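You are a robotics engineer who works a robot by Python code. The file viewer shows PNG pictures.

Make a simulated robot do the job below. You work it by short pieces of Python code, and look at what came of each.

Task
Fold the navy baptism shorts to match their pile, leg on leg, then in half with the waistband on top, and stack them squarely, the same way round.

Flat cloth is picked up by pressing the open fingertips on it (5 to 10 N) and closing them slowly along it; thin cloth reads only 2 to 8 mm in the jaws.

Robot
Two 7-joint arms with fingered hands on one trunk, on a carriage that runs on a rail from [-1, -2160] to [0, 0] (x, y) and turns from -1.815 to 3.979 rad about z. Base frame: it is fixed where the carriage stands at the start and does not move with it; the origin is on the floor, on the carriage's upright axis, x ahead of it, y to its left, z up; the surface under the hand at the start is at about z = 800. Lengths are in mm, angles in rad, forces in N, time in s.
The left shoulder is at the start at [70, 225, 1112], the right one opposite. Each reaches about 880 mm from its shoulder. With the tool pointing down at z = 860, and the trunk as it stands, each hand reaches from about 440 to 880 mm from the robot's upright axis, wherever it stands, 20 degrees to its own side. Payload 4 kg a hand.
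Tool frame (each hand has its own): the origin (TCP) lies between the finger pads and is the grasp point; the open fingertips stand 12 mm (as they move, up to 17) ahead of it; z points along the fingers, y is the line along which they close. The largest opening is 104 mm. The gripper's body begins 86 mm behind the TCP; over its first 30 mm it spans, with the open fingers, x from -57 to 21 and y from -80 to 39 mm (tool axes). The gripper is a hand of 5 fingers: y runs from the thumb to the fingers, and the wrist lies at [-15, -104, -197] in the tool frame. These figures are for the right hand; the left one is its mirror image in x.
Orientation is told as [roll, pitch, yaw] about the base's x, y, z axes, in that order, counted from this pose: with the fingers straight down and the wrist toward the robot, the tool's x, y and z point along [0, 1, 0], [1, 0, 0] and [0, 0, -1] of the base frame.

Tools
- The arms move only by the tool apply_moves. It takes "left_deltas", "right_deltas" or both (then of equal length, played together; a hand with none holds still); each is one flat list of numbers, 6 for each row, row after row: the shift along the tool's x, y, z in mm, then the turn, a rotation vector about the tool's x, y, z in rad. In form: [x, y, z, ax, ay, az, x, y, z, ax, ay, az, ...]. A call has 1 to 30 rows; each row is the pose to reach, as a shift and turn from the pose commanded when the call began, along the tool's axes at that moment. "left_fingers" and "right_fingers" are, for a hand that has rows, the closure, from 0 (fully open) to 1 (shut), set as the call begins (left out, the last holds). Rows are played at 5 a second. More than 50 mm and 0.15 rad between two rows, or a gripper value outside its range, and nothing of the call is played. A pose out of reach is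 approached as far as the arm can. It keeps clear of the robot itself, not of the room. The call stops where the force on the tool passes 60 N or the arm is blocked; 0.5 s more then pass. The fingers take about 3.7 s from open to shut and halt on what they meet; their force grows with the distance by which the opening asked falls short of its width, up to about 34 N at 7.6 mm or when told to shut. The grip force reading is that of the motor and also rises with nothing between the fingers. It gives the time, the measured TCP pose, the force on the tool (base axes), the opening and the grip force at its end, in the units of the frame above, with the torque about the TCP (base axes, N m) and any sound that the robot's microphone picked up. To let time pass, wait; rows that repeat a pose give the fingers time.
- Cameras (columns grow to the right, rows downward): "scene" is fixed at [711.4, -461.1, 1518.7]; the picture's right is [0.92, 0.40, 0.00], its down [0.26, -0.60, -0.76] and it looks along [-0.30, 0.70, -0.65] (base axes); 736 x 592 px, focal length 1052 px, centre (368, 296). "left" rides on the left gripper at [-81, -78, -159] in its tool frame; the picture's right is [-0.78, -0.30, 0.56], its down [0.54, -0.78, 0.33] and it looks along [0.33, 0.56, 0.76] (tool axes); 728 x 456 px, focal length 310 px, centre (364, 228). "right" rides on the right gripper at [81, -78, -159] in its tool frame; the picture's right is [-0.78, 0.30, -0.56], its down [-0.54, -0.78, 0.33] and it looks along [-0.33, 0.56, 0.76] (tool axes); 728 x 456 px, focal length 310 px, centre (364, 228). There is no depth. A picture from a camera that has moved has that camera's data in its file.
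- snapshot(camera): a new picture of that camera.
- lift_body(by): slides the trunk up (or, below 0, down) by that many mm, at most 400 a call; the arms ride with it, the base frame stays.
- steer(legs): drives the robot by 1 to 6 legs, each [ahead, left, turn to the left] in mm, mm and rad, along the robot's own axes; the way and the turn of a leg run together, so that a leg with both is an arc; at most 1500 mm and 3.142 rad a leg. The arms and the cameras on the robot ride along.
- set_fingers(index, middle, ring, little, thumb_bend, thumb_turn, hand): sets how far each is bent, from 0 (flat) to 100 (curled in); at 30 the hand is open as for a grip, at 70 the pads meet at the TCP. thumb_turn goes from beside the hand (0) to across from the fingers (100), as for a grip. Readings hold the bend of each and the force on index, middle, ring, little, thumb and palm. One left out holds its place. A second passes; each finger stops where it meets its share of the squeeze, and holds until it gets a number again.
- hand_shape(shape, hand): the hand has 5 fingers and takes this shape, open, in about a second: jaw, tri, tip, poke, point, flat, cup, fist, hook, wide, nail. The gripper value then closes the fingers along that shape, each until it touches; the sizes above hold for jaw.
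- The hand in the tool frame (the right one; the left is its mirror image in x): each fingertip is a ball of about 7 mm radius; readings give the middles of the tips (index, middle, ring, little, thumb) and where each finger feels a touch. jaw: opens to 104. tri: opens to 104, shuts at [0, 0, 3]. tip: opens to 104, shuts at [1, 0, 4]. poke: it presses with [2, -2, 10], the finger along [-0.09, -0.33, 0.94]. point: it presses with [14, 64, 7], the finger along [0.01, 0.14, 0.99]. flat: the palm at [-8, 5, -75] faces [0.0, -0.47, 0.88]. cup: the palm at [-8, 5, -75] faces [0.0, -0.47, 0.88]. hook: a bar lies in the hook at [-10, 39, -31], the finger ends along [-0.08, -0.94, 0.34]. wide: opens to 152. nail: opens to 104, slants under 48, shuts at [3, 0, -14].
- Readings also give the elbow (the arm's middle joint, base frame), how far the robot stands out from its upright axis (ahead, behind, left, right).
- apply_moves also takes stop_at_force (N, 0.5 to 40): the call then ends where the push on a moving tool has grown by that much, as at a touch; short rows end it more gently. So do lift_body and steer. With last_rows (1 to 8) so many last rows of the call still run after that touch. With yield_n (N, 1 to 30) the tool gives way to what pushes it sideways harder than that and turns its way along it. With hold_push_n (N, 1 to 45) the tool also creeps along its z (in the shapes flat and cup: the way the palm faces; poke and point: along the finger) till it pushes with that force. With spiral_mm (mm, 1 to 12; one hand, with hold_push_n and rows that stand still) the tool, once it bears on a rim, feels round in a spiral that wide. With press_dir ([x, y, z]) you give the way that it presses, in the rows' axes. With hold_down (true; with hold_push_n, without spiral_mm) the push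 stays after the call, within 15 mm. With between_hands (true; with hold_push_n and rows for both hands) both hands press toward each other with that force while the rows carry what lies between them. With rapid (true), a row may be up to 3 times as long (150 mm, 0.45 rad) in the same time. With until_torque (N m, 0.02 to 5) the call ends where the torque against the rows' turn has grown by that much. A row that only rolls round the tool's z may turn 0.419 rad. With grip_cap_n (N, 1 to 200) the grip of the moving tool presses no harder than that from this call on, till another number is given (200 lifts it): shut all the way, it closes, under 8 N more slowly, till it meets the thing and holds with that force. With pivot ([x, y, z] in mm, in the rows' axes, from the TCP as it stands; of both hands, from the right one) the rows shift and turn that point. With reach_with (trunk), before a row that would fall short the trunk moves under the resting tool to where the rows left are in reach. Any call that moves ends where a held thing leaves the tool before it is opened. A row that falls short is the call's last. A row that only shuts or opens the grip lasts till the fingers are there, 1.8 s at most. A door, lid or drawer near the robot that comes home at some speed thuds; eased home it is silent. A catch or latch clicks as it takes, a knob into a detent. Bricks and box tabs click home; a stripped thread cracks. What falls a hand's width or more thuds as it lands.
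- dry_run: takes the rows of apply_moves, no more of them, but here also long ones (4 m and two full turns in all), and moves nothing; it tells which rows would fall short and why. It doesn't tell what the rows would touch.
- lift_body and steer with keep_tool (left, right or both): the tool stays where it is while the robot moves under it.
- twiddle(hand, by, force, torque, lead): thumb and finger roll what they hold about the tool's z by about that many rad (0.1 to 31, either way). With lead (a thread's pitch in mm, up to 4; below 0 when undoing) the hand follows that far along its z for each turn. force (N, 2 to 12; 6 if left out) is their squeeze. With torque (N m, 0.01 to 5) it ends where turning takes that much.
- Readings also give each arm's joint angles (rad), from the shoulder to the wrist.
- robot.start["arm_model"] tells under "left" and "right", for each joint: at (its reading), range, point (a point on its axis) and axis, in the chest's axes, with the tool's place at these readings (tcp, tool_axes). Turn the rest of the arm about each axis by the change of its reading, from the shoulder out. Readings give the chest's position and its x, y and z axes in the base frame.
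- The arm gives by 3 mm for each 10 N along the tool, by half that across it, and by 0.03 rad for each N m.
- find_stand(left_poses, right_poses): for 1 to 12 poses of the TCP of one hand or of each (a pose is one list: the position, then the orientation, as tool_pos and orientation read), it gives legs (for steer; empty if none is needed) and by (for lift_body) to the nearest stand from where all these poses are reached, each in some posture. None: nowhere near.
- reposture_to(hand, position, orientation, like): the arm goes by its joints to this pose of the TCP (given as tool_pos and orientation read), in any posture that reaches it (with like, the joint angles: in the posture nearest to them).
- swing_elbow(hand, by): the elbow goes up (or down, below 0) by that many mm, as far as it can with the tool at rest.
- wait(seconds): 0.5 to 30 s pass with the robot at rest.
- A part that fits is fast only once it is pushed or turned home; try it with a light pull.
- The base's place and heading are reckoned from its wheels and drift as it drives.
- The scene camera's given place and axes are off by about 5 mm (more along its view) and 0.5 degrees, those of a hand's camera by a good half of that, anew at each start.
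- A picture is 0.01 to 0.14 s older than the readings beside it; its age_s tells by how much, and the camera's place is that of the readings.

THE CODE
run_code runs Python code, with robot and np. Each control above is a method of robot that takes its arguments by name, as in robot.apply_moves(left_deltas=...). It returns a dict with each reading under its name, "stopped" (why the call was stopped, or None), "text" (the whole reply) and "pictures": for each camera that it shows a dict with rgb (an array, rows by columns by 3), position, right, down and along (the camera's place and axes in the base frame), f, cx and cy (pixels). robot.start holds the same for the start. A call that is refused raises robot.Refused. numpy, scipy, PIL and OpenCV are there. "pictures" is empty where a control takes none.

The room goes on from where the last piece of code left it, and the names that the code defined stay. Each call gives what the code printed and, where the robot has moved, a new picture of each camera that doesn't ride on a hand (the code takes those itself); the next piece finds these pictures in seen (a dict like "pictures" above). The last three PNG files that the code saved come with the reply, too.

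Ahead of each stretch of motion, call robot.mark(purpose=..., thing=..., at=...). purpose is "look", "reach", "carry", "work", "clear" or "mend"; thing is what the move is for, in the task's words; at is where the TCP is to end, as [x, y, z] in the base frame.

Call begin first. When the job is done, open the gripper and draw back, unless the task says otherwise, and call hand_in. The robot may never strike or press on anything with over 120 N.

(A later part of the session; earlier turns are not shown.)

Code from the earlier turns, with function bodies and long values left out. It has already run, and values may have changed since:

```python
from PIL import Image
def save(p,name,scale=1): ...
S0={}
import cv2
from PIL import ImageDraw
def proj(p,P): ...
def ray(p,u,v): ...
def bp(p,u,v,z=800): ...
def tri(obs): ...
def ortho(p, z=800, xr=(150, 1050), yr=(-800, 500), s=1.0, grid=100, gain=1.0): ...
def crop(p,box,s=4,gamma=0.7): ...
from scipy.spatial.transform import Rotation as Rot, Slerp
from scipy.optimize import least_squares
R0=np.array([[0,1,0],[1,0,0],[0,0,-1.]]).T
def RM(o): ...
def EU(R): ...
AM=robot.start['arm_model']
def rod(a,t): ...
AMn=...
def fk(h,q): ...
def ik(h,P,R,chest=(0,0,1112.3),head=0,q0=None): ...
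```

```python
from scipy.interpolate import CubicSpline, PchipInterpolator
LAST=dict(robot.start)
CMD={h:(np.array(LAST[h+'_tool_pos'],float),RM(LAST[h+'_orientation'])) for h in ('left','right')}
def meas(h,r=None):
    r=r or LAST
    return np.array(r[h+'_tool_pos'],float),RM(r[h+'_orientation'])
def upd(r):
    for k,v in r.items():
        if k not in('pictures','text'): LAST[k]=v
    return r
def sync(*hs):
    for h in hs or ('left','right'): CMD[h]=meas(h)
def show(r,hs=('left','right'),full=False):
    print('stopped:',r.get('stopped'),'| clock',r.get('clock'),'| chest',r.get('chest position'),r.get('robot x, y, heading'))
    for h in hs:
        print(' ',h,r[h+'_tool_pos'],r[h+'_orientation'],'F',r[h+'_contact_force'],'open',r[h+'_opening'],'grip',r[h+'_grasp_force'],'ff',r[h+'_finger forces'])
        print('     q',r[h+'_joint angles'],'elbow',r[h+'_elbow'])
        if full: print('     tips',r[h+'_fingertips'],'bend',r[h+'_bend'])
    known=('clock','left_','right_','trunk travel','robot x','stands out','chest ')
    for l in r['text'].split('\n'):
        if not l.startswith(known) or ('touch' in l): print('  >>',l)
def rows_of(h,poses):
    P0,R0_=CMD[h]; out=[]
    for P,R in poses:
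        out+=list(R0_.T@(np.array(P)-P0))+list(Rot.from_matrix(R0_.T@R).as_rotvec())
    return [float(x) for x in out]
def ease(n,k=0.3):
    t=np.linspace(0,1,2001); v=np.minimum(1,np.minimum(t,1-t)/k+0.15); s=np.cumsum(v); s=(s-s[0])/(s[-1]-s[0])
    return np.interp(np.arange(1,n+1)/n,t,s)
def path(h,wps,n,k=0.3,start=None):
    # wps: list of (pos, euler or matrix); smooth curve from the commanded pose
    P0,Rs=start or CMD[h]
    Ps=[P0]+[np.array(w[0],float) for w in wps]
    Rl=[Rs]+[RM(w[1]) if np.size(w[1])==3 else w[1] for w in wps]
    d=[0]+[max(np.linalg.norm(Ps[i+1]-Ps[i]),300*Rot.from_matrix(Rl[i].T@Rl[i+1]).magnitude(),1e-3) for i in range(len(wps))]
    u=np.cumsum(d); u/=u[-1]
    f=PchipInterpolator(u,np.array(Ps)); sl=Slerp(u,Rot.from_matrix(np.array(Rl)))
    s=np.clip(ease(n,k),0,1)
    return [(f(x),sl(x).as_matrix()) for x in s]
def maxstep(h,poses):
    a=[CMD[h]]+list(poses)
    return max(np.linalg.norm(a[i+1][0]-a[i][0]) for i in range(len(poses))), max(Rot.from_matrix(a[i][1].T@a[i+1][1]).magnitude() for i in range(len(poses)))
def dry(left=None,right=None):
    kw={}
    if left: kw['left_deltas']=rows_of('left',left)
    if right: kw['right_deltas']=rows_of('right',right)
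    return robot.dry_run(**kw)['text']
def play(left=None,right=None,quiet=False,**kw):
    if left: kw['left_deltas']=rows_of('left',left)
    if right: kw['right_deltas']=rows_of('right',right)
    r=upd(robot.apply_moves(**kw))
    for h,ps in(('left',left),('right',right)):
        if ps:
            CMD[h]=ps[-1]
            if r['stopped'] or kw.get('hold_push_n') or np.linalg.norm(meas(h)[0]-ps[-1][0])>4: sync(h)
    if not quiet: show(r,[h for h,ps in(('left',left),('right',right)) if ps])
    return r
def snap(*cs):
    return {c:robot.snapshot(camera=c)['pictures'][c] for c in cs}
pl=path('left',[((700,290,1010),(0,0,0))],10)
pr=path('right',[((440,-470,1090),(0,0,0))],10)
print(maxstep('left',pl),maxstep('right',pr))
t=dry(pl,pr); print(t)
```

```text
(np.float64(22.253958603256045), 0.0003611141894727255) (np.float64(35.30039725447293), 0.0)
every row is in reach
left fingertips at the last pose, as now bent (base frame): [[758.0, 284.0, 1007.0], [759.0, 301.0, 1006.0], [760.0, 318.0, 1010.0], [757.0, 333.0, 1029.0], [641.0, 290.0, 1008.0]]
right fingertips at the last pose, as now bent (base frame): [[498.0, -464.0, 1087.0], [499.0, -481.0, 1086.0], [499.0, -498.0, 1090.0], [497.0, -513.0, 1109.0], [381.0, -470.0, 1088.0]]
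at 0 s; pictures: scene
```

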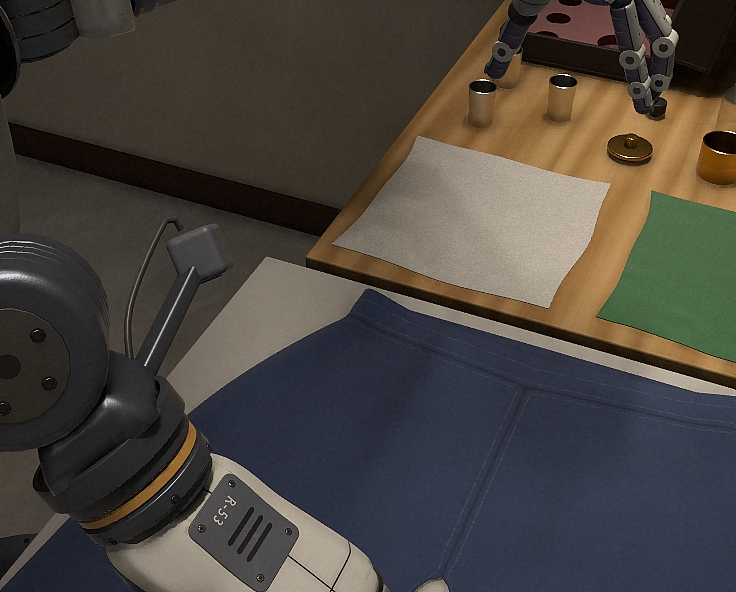

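```python
robot.mark(purpose='look',thing='pile of folded shorts',at=[440,-470,1090])
r=play(pl,pr)
S1=snap('left','right','scene')
save(S1['right'],'s1_right.png',2); save(S1['left'],'s1_left.png',2)
ortho(S1['right'],xr=(200,800),yr=(-750,-50),s=2,grid=50,gain=1.3).save('o1_right.png')
```

```text
stopped: None | clock 2.5 | chest [-0.1, -0.1, 1112.3] [-1.0, 2.4, -0.002]
  left [699.8, 289.3, 1009.7] [0.002, 0.002, 0.0] F [-0.5, -0.2, -0.2] open 103.6 grip 0.1 ff [0.0, 0.0, 0.1, 0.1, 0.0, 0.0]
     q [1.468, 0.75, -1.101, 1.353, 1.073, -1.382, 0.52] elbow [330.0, 444.0, 1094.0]
  right [439.8, -470.0, 1090.3] [0.002, 0.0, 0.0] F [0.0, 0.0, -0.2] open 103.6 grip 0.0 ff [0.0, 0.0, 0.1, 0.0, 0.0, 0.1]
     q [1.108, 1.641, -0.572, 1.922, -1.548, 1.449, -2.826] elbow [66.0, -565.0, 1133.0]
  >> left joints allow a turn about the tool's z of: [1.396, -1.92]
  >> right joints allow a turn about the tool's z of: [0.873, 0.0]
at 3 s; pictures: scene, s1_right.png, s1_left.png, o1_right.png
```

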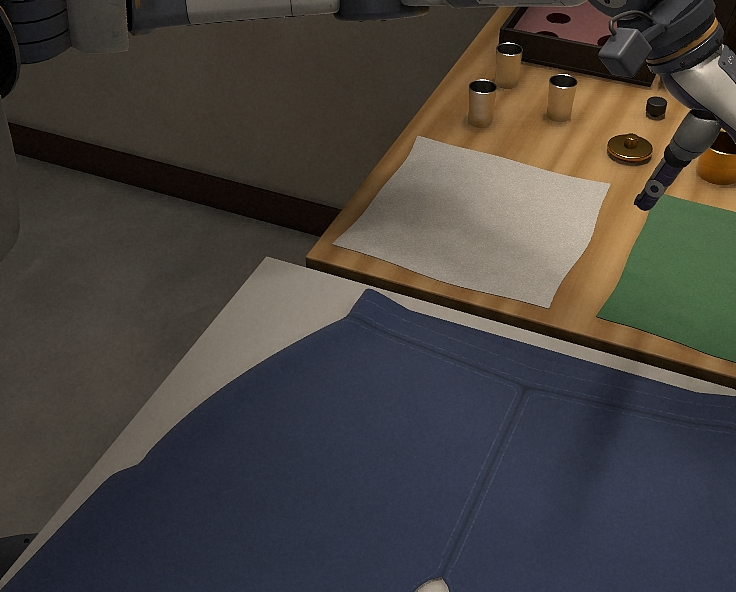

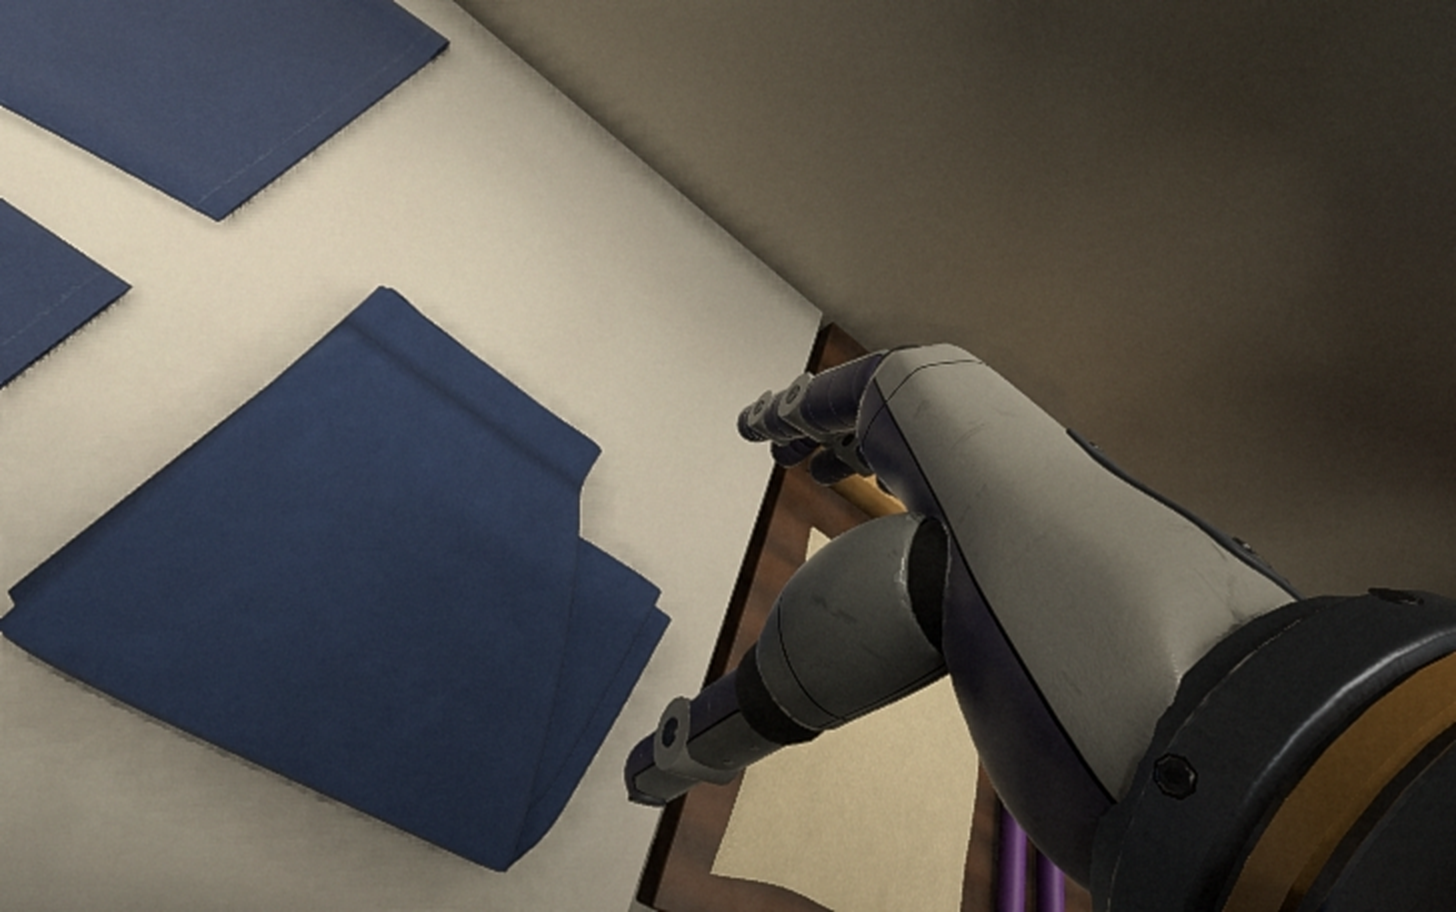

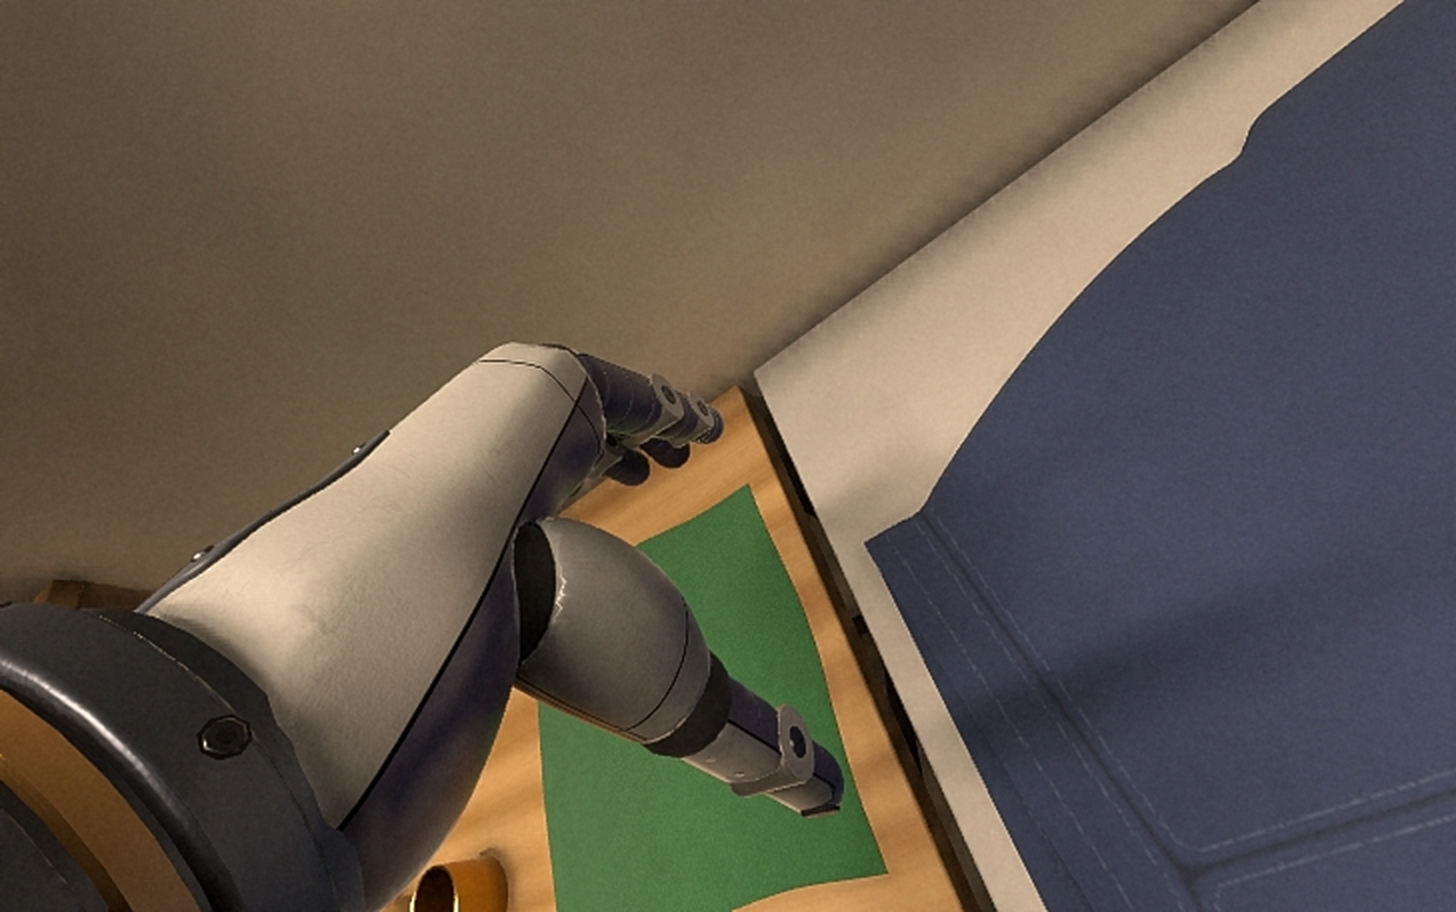

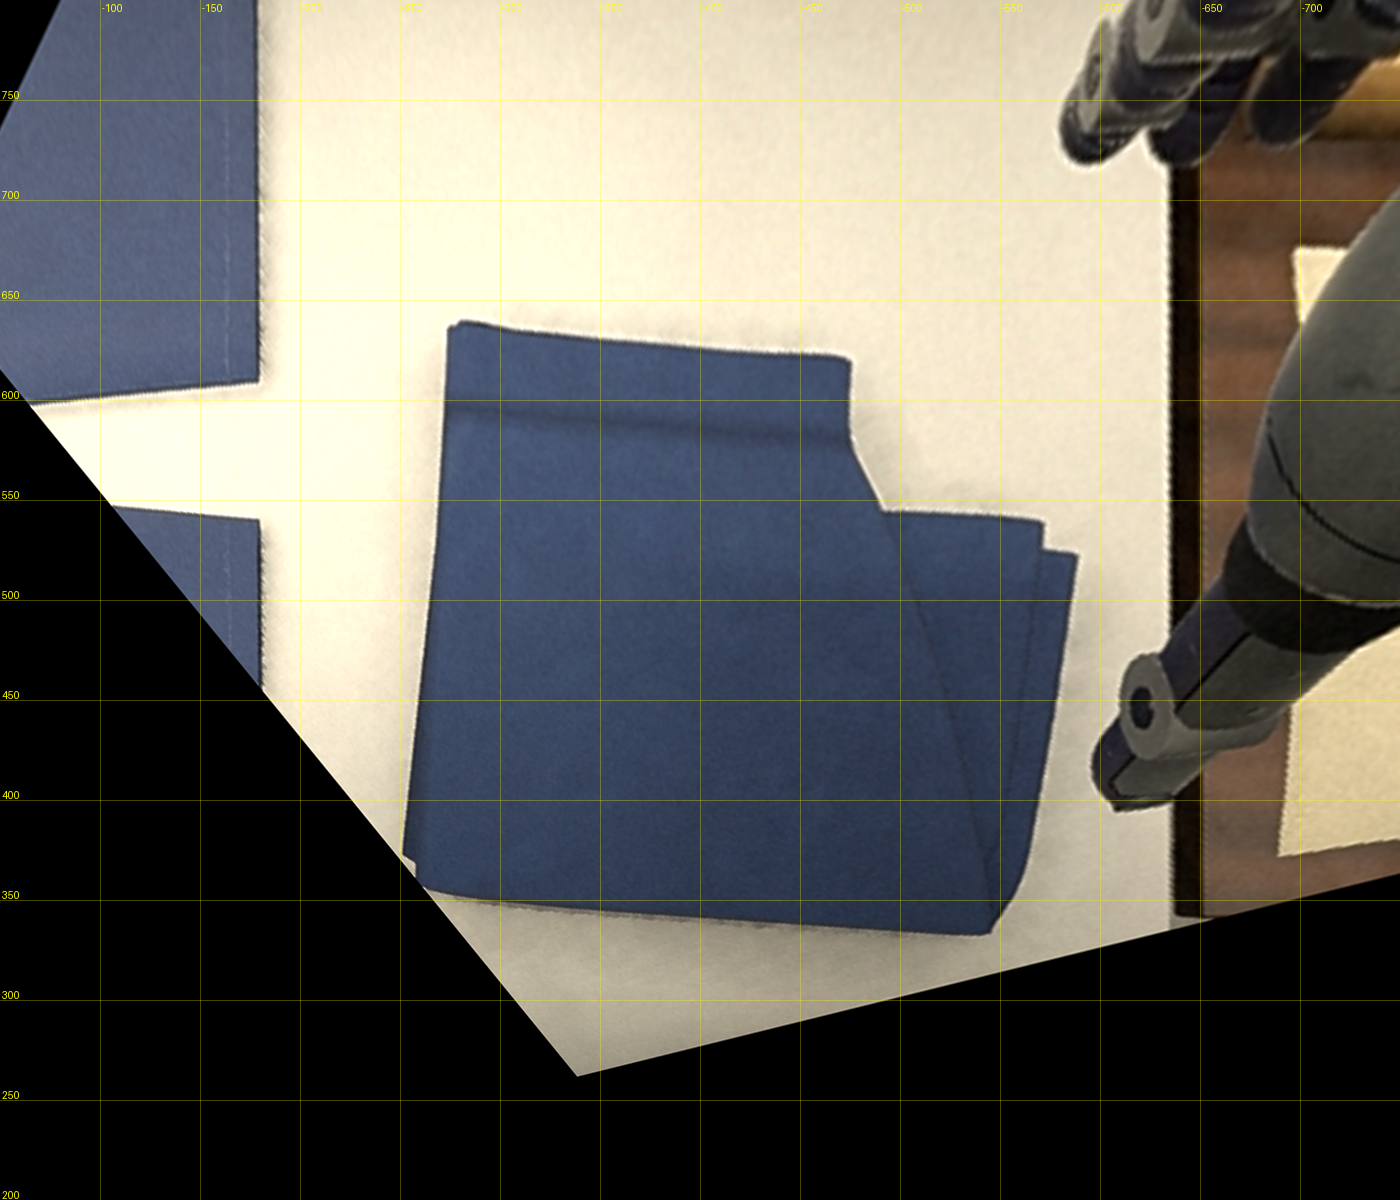

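```python
print('pile far-left top',tri([(S0['right'],602/2,600/2),(S1['right'],388/2,287/2)]))
print('pile waist right',tri([(S0['right'],190+858/4,280+372/4),(S1['right'],601/2,448/2)]))
print('pile hem corner',tri([(S0['right'],190+995/4,280+686/4),(S1['right'],660/2,592/2)]))
print('far hem outer',tri([(S0['right'],622/2,278/2),(S1['right'],449/2,42/2),(S0['left'],1296/2,2/2)]))
print('far hem outer',tri([(S0['right'],622/2,278/2),(S1['right'],449/2,42/2)]))
print('far hem inner',tri([(S0['right'],444/2,565/2),(S1['right'],219/2,220/2)]))
print('near hem inner',tri([(S0['right'],375/2,673/2),(S1['right'],131/2,287/2)]))
print('waist far',tri([(S0['left'],821/2,465/2),(S1['left'],864/2,543/2)]))
print('table far left',tri([(S0['left'],746/2,350/2),(S1['left'],755/2,372/2)]))
print('wood far',tri([(S0['left'],735/2,361/2),(S1['left'],738/2,385/2)]))
print('green',tri([(S0['left'],829/2,672/2),(S1['left'],887/2,873/2),(S1['scene'],597,317)]))
print('green2',tri([(S0['left'],741/2,432/2),(S1['left'],749/2,484/2)]))
crop(S1['right'],(0,120,350,450),4,0.5).save('c1.png')
ortho(S1['scene'],xr=(200,800),yr=(-200,400),s=2,grid=50,gain=1.6).save('c2.png')
ortho(S1['left'],xr=(500,1000),yr=(-200,400),s=2,grid=50,gain=1.2).save('c3.png')
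```

```text
pile far-left top (array([ 634.2568969 , -280.6589554 ,  807.76287411]), [array([-0.1,  0.1]), array([ 0.1, -0. ])])
pile waist right (array([ 608.06107096, -470.57607888,  821.6267422 ]), [array([ 0.2, -0.2]), array([-0.2,  0.1])])
pile hem corner (array([ 531.03496415, -565.00478046,  818.03562331]), [array([-0.3,  0.3]), array([ 0.3, -0.2])])
far hem outer (array([ 888.3805368 , -178.11768638,  805.56840246]), [array([-0.3,  0.4]), array([-0.3,  0.3]), array([-0.3, -1. ])])
far hem outer (array([ 889.47299092, -178.10714277,  805.54743002]), [array([-0., -0.]), array([0., 0.])])
far hem inner (array([ 608.42323941, -180.77888946,  803.33318428]), [array([ 0.2, -0.1]), array([-0.2,  0.1])])
near hem inner (array([ 539.6825502 , -180.32387267,  800.76818921]), [array([-0.3,  0.2]), array([ 0.4, -0.1])])
waist far (array([768.68338882, 301.8358846 , 809.97746753]), [array([ 0.1, -0.1]), array([-0.2,  0.1])])
table far left (array([935.12409786, 320.54787998, 810.71461578]), [array([ 0.3, -0.1]), array([-0.4,  0.2])])
wood far (array([964.2148545 , 349.16918496, 776.65255923]), [array([-0.1,  0. ]), array([ 0., -0.])])
green (array([607.84261734, 371.56362378, 799.93916005]), [array([0.8, 0.5]), array([-0.6, -0.7]), array([ 0.5, -0.5])])
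green2 (array([863.25103741, 367.45792804, 792.91294124]), [array([ 0.4, -0.1]), array([-0.5,  0.1])])
at 3 s; pictures: c1.png, c2.png, c3.png
```

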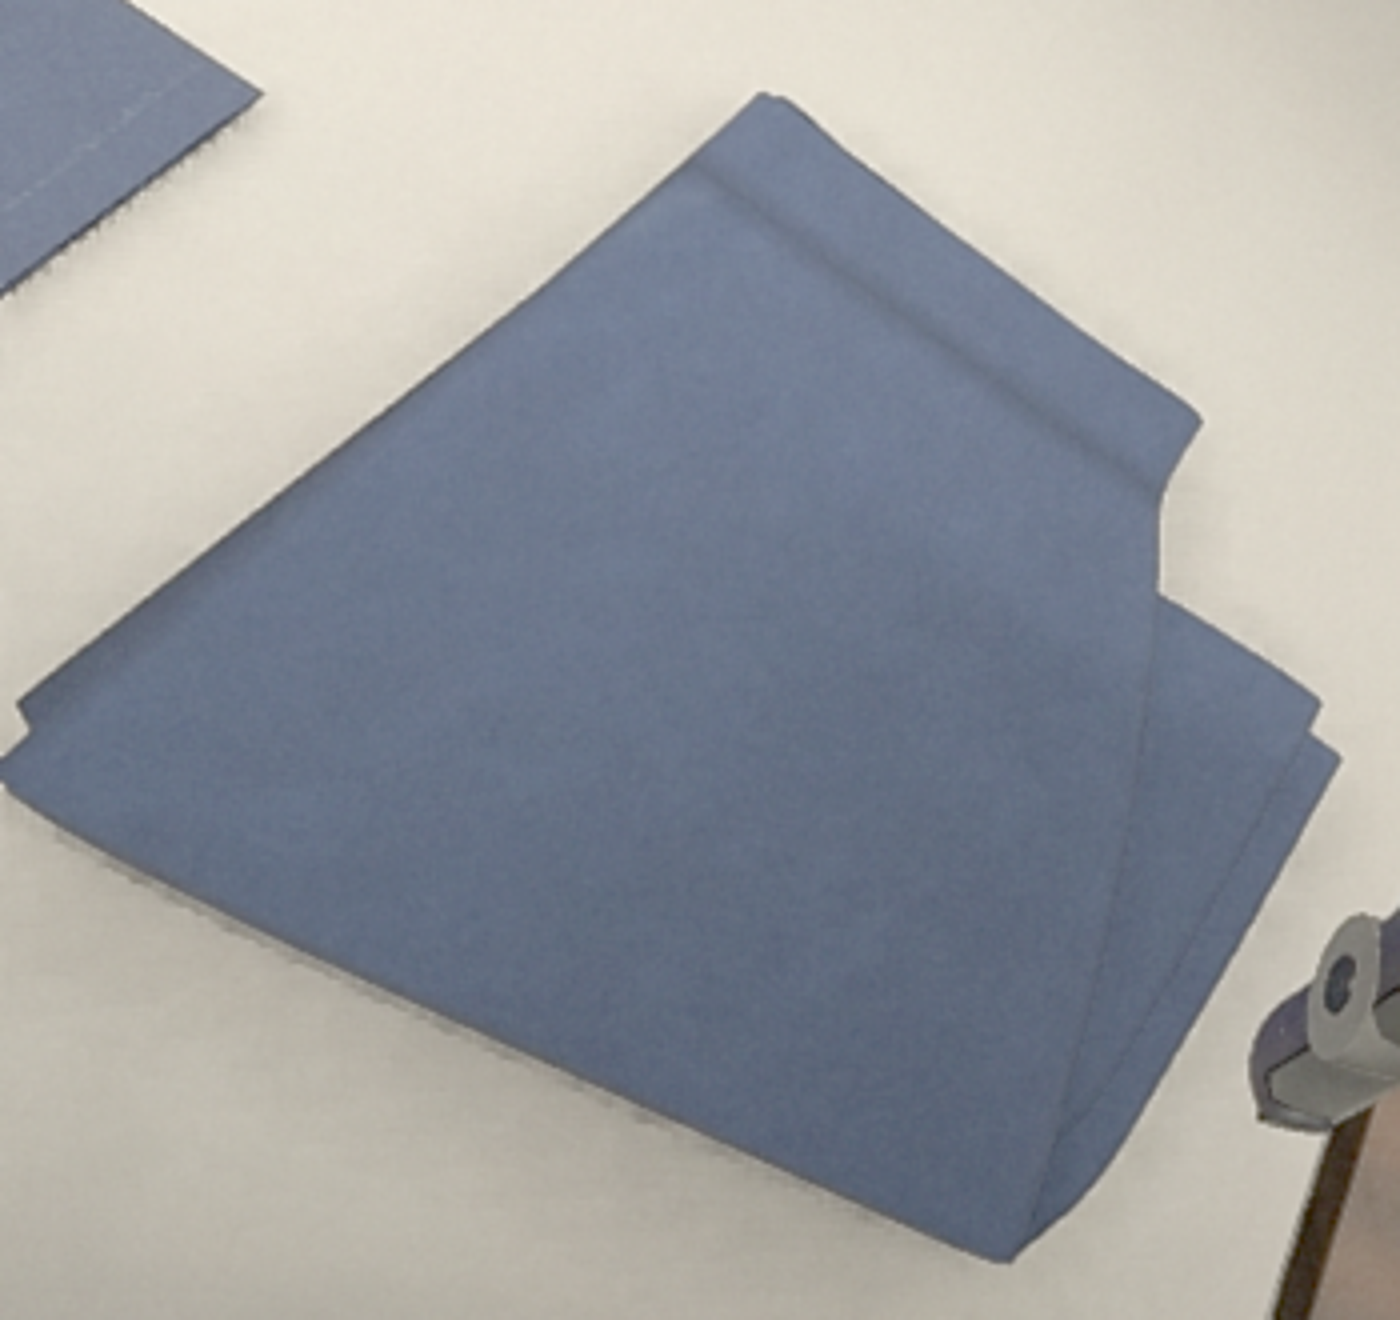

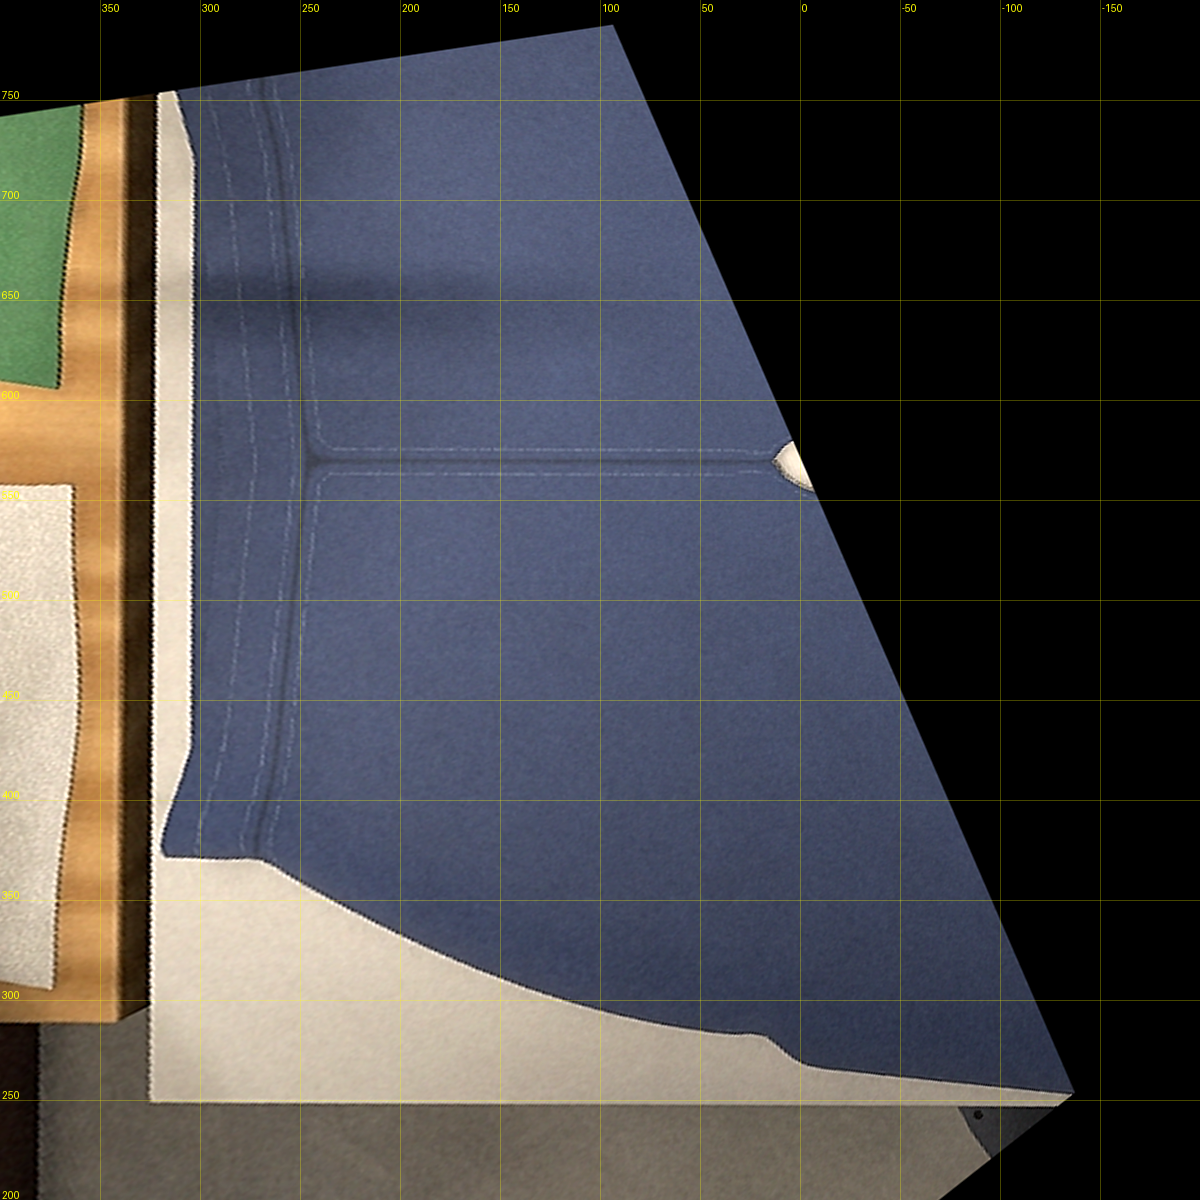

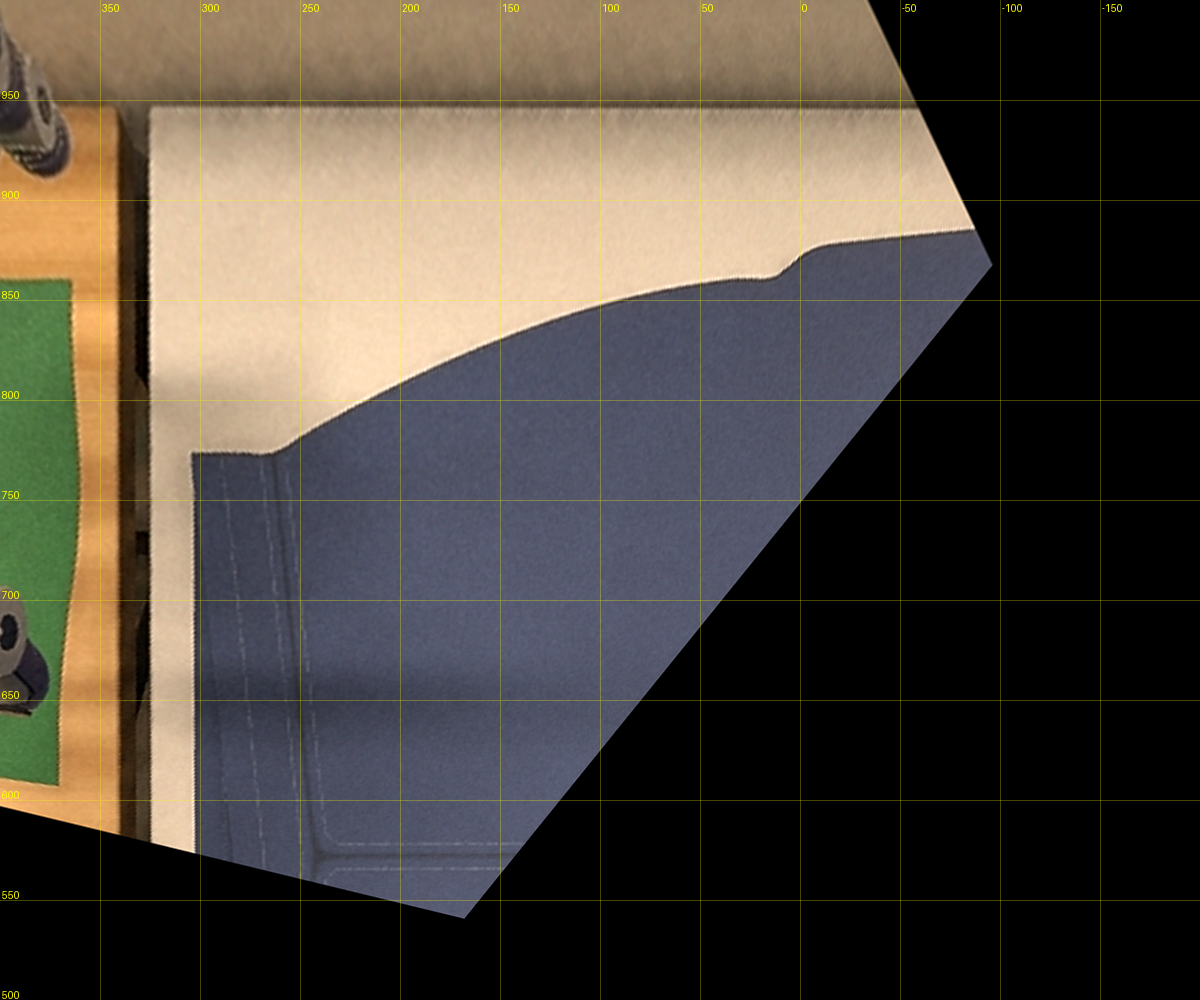

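```python
import time
t0=time.time()
qL=np.array(LAST['left_joint angles']); qR=np.array(robot.start['right_joint angles'])
for hd in [0.15,0.22]:
  for z in [1030,1112]:
    for h,P,o in [('right',(862,-160,812),(0,0,0)),('right',(862,-160,812),(0,-0.08,0)),('left',(742,283,812),(0,0,0))]:
        q,e,el=ik(h,P,RM(o),(0,0,z),hd,qL if h=='left' else qR); print(hd,z,h,P,o,'err %.1f'%e,np.round(q,2),np.round(el))
print()
for hd in [0.22,0.0]:
  for z in [1112,1200,1260,1320]:
    for h,P,o in [('right',(312,-160,820),(0,0,0)),('right',(312,-160,820),(0,0.25,0)),('right',(312,-160,820),(0,0,0.3)),('left',(425,283,820),(0,0,0))]:
        q,e,el=ik(h,P,RM(o),(0,0,z),hd,qL if h=='left' else qR); print(hd,z,h,P,o,'err %.1f'%e,np.round(q,2),np.round(el))
print(time.time()-t0)
```

```text
0.15 1030 right (862, -160, 812) (0, 0, 0) err 0.0 [ 1.44  0.24 -0.99  0.37 -2.29  1.01 -2.88] [ 441. -228.  997.]
0.15 1030 right (862, -160, 812) (0, -0.08, 0) err 0.0 [ 1.37  0.35 -1.    0.62 -2.35  1.   -2.75] [ 435. -263.  974.]
0.15 1030 left (742, 283, 812) (0, 0, 0) err 0.0 [ 1.37  0.38 -1.18  0.95  1.   -1.1   0.39] [332. 390. 973.]
0.15 1112 right (862, -160, 812) (0, 0, 0) err 2.0 [ 1.4   0.16 -1.33  0.14 -1.92  0.79 -2.96] [ 439. -196. 1058.]
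0.15 1112 right (862, -160, 812) (0, -0.08, 0) err 0.0 [ 1.27  0.29 -1.02  0.49 -2.35  0.83 -2.76] [ 430. -246. 1025.]
0.15 1112 left (742, 283, 812) (0, 0, 0) err 0.0 [ 1.26  0.36 -1.21  0.88  0.96 -0.96  0.39] [ 328.  380. 1018.]
0.22 1030 right (862, -160, 812) (0, 0, 0) err 0.0 [ 1.37  0.43 -0.98  0.62 -2.31  1.09 -2.78] [ 450. -259.  978.]
0.22 1030 right (862, -160, 812) (0, -0.08, 0) err 0.0 [ 1.31  0.49 -0.98  0.78 -2.36  1.05 -2.68] [ 442. -282.  963.]
0.22 1030 left (742, 283, 812) (0, 0, 0) err 0.0 [ 1.39  0.25 -1.19  0.81  1.01 -1.07  0.33] [327. 371. 978.]
0.22 1112 right (862, -160, 812) (0, 0, 0) err 0.0 [ 1.27  0.38 -0.99  0.51 -2.31  0.93 -2.8 ] [ 445. -244. 1028.]
0.22 1112 right (862, -160, 812) (0, -0.08, 0) err 0.0 [ 1.21  0.46 -1.    0.68 -2.38  0.89 -2.68] [ 436. -271. 1013.]
0.22 1112 left (742, 283, 812) (0, 0, 0) err 0.0 [ 1.28  0.22 -1.21  0.74  0.98 -0.93  0.32] [ 323.  360. 1023.]

0.22 1112 right (312, -160, 820) (0, 0, 0) err 99.8 [ 1.6   0.91 -2.06  2.47 -2.22  1.55 -1.25] [ 391. -407. 1109.]
0.22 1112 right (312, -160, 820) (0, 0.25, 0) err 65.9 [ 1.48  1.17 -1.84  2.47 -2.03  1.43 -1.57] [ 330. -470. 1093.]
0.22 1112 right (312, -160, 820) (0, 0, 0.3) err 94.2 [ 1.27  1.53 -1.78  2.47 -2.22  0.85 -2.16] [ 220. -529. 1099.]
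0.22 1112 left (425, 283, 820) (0, 0, 0) err 0.0 [ 0.99  1.03 -1.25  2.25  0.69 -1.24  1.03] [ 117.  546. 1013.]
0.22 1200 right (312, -160, 820) (0, 0, 0) err 51.9 [ 1.45  0.62 -2.53  2.47 -2.82  1.64 -0.69] [ 430. -329. 1149.]
0.22 1200 right (312, -160, 820) (0, 0.25, 0) err 31.5 [ 0.99  1.17 -1.77  2.47 -2.63  1.37 -1.43] [ 305. -475. 1114.]
0.22 1200 right (312, -160, 820) (0, 0, 0.3) err 44.8 [-0.72  0.4   0.06  2.47 -2.82  1.07 -2.96] [ -40. -375.  951.]
0.22 1200 left (425, 283, 820) (0, 0, 0) err 0.0 [ 0.8   0.98 -1.3   2.12  0.47 -1.09  1.06] [ 107.  533. 1062.]
0.22 1260 right (312, -160, 820) (0, 0, 0) err 40.7 [ 1.38  0.6  -2.53  2.43 -2.82  1.64 -0.66] [ 429. -322. 1188.]
0.22 1260 right (312, -160, 820) (0, 0.25, 0) err 10.5 [ 1.41  0.93 -2.45  2.42 -2.82  1.27 -0.99] [ 378. -418. 1210.]
0.22 1260 right (312, -160, 820) (0, 0, 0.3) err 24.6 [-0.78  0.41  0.05  2.43 -2.82  0.98 -2.96] [ -53. -381. 1024.]
0.22 1260 left (425, 283, 820) (0, 0, 0) err 0.0 [ 0.68  0.93 -1.3   1.99  0.34 -0.99  1.07] [ 102.  520. 1093.]
0.22 1320 right (312, -160, 820) (0, 0, 0) err 49.1 [ 1.26  0.53 -2.53  2.24 -2.82  1.57 -0.64] [ 426. -300. 1212.]
0.22 1320 right (312, -160, 820) (0, 0.25, 0) err 20.3 [ 1.34  0.75 -2.53  2.24 -2.82  1.19 -0.86] [ 406. -369. 1246.]
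0.22 1320 right (312, -160, 820) (0, 0, 0.3) err 29.3 [-0.75  0.43 -0.02  2.23 -2.82  0.8  -2.96] [ -43. -385. 1080.]
0.22 1320 left (425, 283, 820) (0, 0, 0) err 0.0 [ 0.57  0.85 -1.28  1.84  0.23 -0.88  1.07] [  96.  501. 1122.]
0.0 1112 right (312, -160, 820) (0, 0, 0) err 64.9 [ 1.61  0.72 -2.04  2.47 -2.32  1.5  -1.27] [ 336. -437. 1114.]
0.0 1112 right (312, -160, 820) (0, 0.25, 0) err 32.3 [ 1.44  0.91 -1.76  2.47 -2.14  1.49 -1.53] [ 293. -481. 1078.]
0.0 1112 right (312, -160, 820) (0, 0, 0.3) err 63.3 [ 1.42  1.07 -1.83  2.47 -2.34  1.15 -1.9 ] [ 246. -514. 1079.]
0.0 1112 left (425, 283, 820) (0, 0, 0) err 0.0 [ 1.01  1.39 -1.36  2.4   0.65 -1.12  1.21] [ 139.  556. 1074.]
0.0 1200 right (312, -160, 820) (0, 0, 0) err 22.2 [ 1.6   0.5  -2.53  2.47 -2.82  1.46 -0.79] [ 374. -379. 1191.]
0.0 1200 right (312, -160, 820) (0, 0.25, 0) err 0.0 [ 0.56  0.94 -1.25  2.47 -2.72  1.59 -1.76] [ 191. -488. 1020.]
0.0 1200 right (312, -160, 820) (0, 0, 0.3) err 23.7 [-0.31  0.64 -0.33  2.47 -2.82  1.3  -2.74] [   5. -424.  931.]
0.0 1200 left (425, 283, 820) (0, 0, 0) err 0.0 [ 0.78  1.3  -1.4   2.26  0.37 -1.    1.32] [ 150.  547. 1125.]
0.0 1260 right (312, -160, 820) (0, 0, 0) err 28.1 [ 1.47  0.44 -2.53  2.36 -2.82  1.47 -0.76] [ 379. -360. 1213.]
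0.0 1260 right (312, -160, 820) (0, 0.25, 0) err 0.0 [ 0.75  0.93 -1.62  2.33 -2.82  1.4  -1.6 ] [ 218. -487. 1100.]
0.0 1260 right (312, -160, 820) (0, 0, 0.3) err 25.0 [-0.47  0.5  -0.22  2.35 -2.82  1.1  -2.96] [ -50. -384.  984.]
0.0 1260 left (425, 283, 820) (0, 0, 0) err 0.0 [ 0.62  1.21 -1.37  2.13  0.21 -0.93  1.37] [ 153.  537. 1151.]
0.0 1320 right (312, -160, 820) (0, 0, 0) err 38.5 [ 1.34  0.38 -2.53  2.17 -2.82  1.41 -0.77] [ 378. -341. 1232.]
0.0 1320 right (312, -160, 820) (0, 0.25, 0) err 5.3 [ 1.38  0.55 -2.51  2.16 -2.82  1.11 -0.92] [ 357. -394. 1250.]
0.0 1320 right (312, -160, 820) (0, 0, 0.3) err 29.0 [-0.47  0.52 -0.29  2.17 -2.82  0.91 -2.96] [ -47. -390. 1046.]
0.0 1320 left (425, 283, 820) (0, 0, 0) err 0.0 [ 0.47  1.11 -1.3   1.97  0.09 -0.85  1.39] [ 151.  521. 1173.]
1.8743984699249268
at 3 s; pictures: none, as the robot has not moved
```

```python
qRf=qR.copy(); qRf[4]+=np.pi; qRf[5]*=-1; qRf[6]+=np.pi
print(qRf, fk('right',qRf)[0], fk('right',qR)[0])
for hd in [0.22,0.0]:
  for z in [1112,1200,1260,1320,1380]:
    for h,P,o in [('right',(862,-160,812),(0,0,0)),('right',(312,-160,820),(0,0,0)),('right',(312,-160,820),(0,0.25,0))]:
        if P[0]>800 and (z>1112 or hd==0): continue
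        q,e,el=ik(h,P,RM(o),(0,0,z),hd,qRf); print(hd,z,h,P,o,'err %.1f'%e,np.round(q,2),np.round(el))
print(robot.find_stand(right_poses=[[312,-160,820,0,0,0]])['text'])
```

```text
[ 1.342       0.799      -0.822       1.85        1.03359265 -1.752
  0.77459265] [ 579.93275575 -233.90718553  -59.06241159] [ 579.95832175 -233.80453221  -59.07890501]
0.22 1112 right (862, -160, 812) (0, 0, 0) err 0.0 [ 1.27  0.38 -0.99  0.51  0.83 -0.93  0.34] [ 445. -244. 1028.]
0.22 1112 right (312, -160, 820) (0, 0, 0) err 99.8 [ 0.91  0.96 -1.31  2.47  0.77 -1.87  1.6 ] [ 341. -428.  986.]
0.22 1112 right (312, -160, 820) (0, 0.25, 0) err 65.9 [ 1.22  1.18 -1.55  2.47  1.09 -1.52  1.52] [ 320. -473. 1062.]
0.22 1200 right (312, -160, 820) (0, 0, 0) err 48.5 [ 0.61  1.06 -1.72  2.47 -0.15 -1.6   1.84] [ 279. -463. 1048.]
0.22 1200 right (312, -160, 820) (0, 0.25, 0) err 31.5 [ 0.78  1.18 -1.55  2.47  0.51 -1.41  1.63] [ 287. -480. 1095.]
0.22 1260 right (312, -160, 820) (0, 0, 0) err 0.0 [ 0.3   1.12 -1.49  2.45 -0.27 -1.46  1.78] [ 231. -483. 1101.]
0.22 1260 right (312, -160, 820) (0, 0.25, 0) err 0.0 [ 0.37  1.15 -1.34  2.44  0.18 -1.39  1.63] [ 243. -486. 1114.]
0.22 1320 right (312, -160, 820) (0, 0, 0) err 0.0 [ 0.24  1.05 -1.5   2.26 -0.34 -1.36  1.83] [ 224. -472. 1138.]
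0.22 1320 right (312, -160, 820) (0, 0.25, 0) err 0.0 [ 0.28  1.07 -1.35  2.26  0.08 -1.27  1.64] [ 233. -475. 1148.]
0.22 1380 right (312, -160, 820) (0, 0, 0) err 0.0 [ 0.19  0.96 -1.5   2.06 -0.4  -1.25  1.89] [ 217. -455. 1172.]
0.22 1380 right (312, -160, 820) (0, 0.25, 0) err 0.0 [ 0.2   0.98 -1.33  2.07  0.   -1.16  1.64] [ 220. -459. 1179.]
0.0 1112 right (312, -160, 820) (0, 0, 0) err 64.9 [ 0.67  0.71 -1.07  2.47  0.51 -1.97  1.29] [ 244. -434.  906.]
0.0 1112 right (312, -160, 820) (0, 0.25, 0) err 32.3 [ 0.97  0.89 -1.27  2.47  0.91 -1.74  1.44] [ 262. -477.  988.]
0.0 1200 right (312, -160, 820) (0, 0, 0) err 20.0 [ 0.65  0.93 -1.56  2.47  0.04 -1.56  1.56] [ 203. -485. 1026.]
0.0 1200 right (312, -160, 820) (0, 0.25, 0) err 0.0 [ 0.56  0.94 -1.25  2.47  0.42 -1.59  1.38] [ 191. -488. 1020.]
0.0 1260 right (312, -160, 820) (0, 0, 0) err 0.0 [ 0.38  0.94 -1.42  2.38 -0.15 -1.42  1.5 ] [ 153. -488. 1060.]
0.0 1260 right (312, -160, 820) (0, 0.25, 0) err 0.0 [ 0.47  0.92 -1.31  2.33  0.28 -1.45  1.37] [ 175. -483. 1064.]
0.0 1320 right (312, -160, 820) (0, 0, 0) err 0.0 [ 0.31  0.89 -1.44  2.2  -0.24 -1.29  1.56] [ 143. -477. 1103.]
0.0 1320 right (312, -160, 820) (0, 0.25, 0) err 0.0 [ 0.38  0.87 -1.33  2.17  0.18 -1.31  1.37] [ 162. -473. 1105.]
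0.0 1380 right (312, -160, 820) (0, 0, 0) err 0.0 [ 0.26  0.82 -1.45  2.   -0.32 -1.16  1.61] [ 136. -461. 1143.]
0.0 1380 right (312, -160, 820) (0, 0.25, 0) err 0.0 [ 0.31  0.81 -1.34  1.98  0.09 -1.18  1.37] [ 151. -457. 1144.]
legs: []
by: 100.0
at 3 s; pictures: scene
```

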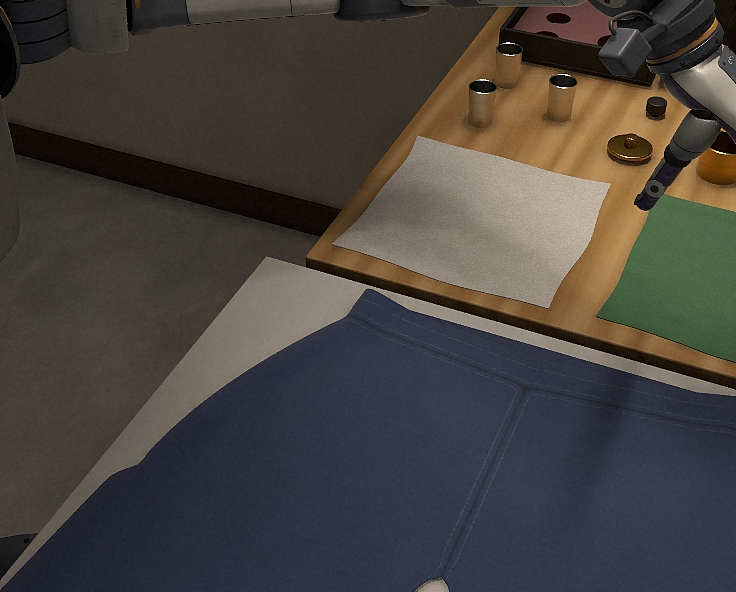

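```python
robot.mark(purpose='reach',thing='far leg of the navy shorts',at=[670,-200,1000])
r=upd(robot.steer(legs=[[0,0,0.22]],keep_tool='left')); show(r); sync()
qt,e,el=ik('right',(670,-200,1000),RM((0,0,0)),r['chest position'],0.22,qRf); print(qt,e,el)
r=upd(robot.reposture_to(hand='right',position=[670,-200,1000],orientation=[0,0,0],like=[float(x) for x in qt])); show(r); sync()
print(r['chest axes'])
S2=snap('left','right','scene')
save(S2['right'],'s2_right.png',2)
ortho(S2['right'],xr=(500,1000),yr=(-400,200),s=2,grid=50,gain=1.2).save('o2_right.png')
ortho(S2['left'],xr=(500,1000),yr=(-200,400),s=2,grid=50,gain=1.2).save('o2_left.png')
```

```text
stopped: None | clock 5.1 | chest [-0.2, -0.2, 1112.8] [0.5, -2.7, 0.215]
  left [700.3, 288.1, 1010.1] [0.003, -0.002, 0.0] F [0.0, 0.2, 0.1] open 103.6 grip 0.1 ff [0.0, 0.0, 0.0, 0.0, 0.0, 0.0]
     q [1.534, 0.382, -1.166, 1.073, 1.08, -1.304, 0.421] elbow [311.0, 412.0, 1109.0]
  right [531.1, -363.7, 1090.4] [0.0, 0.0, 0.218] F [-0.1, -0.1, 0.0] open 103.6 grip 0.1 ff [0.0, 0.1, 0.0, 0.0, 0.0, 0.0]
     q [1.108, 1.639, -0.572, 1.923, -1.55, 1.447, -2.824] elbow [187.0, -537.0, 1133.0]
[ 1.21614743  0.96007577 -0.82321399  1.7401835   0.94408613 -1.59827781
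  0.76405293] 0.0003926011940482367 [ 370.19246558 -424.71513645 1053.71244485]
stopped: None | clock 10.4 | chest [-0.1, -0.1, 1112.4] [0.5, -2.7, 0.215]
  left [700.3, 288.4, 1010.0] [0.003, -0.002, 0.0] F [0.0, -0.4, -0.1] open 103.6 grip 0.0 ff [0.1, 0.0, 0.0, 0.0, 0.0, 0.1]
     q [1.536, 0.382, -1.166, 1.073, 1.08, -1.304, 0.421] elbow [311.0, 412.0, 1109.0]
  right [670.2, -199.9, 999.8] [0.0, -0.003, -0.002] F [0.2, 0.0, 0.0] open 104.0 grip 0.1 ff [0.0, 0.0, 0.0, 0.0, 0.1, 0.0]
     q [1.199, 0.948, -0.796, 1.742, 0.929, -1.609, 0.757] elbow [371.0, -423.0, 1049.0]
[[0.9763, 0.2165, 0.0001], [-0.2165, 0.9763, 0.0], [-0.0001, 0.0, 1.0]]
at 10 s; pictures: scene, s2_right.png, o2_right.png, o2_left.png
```

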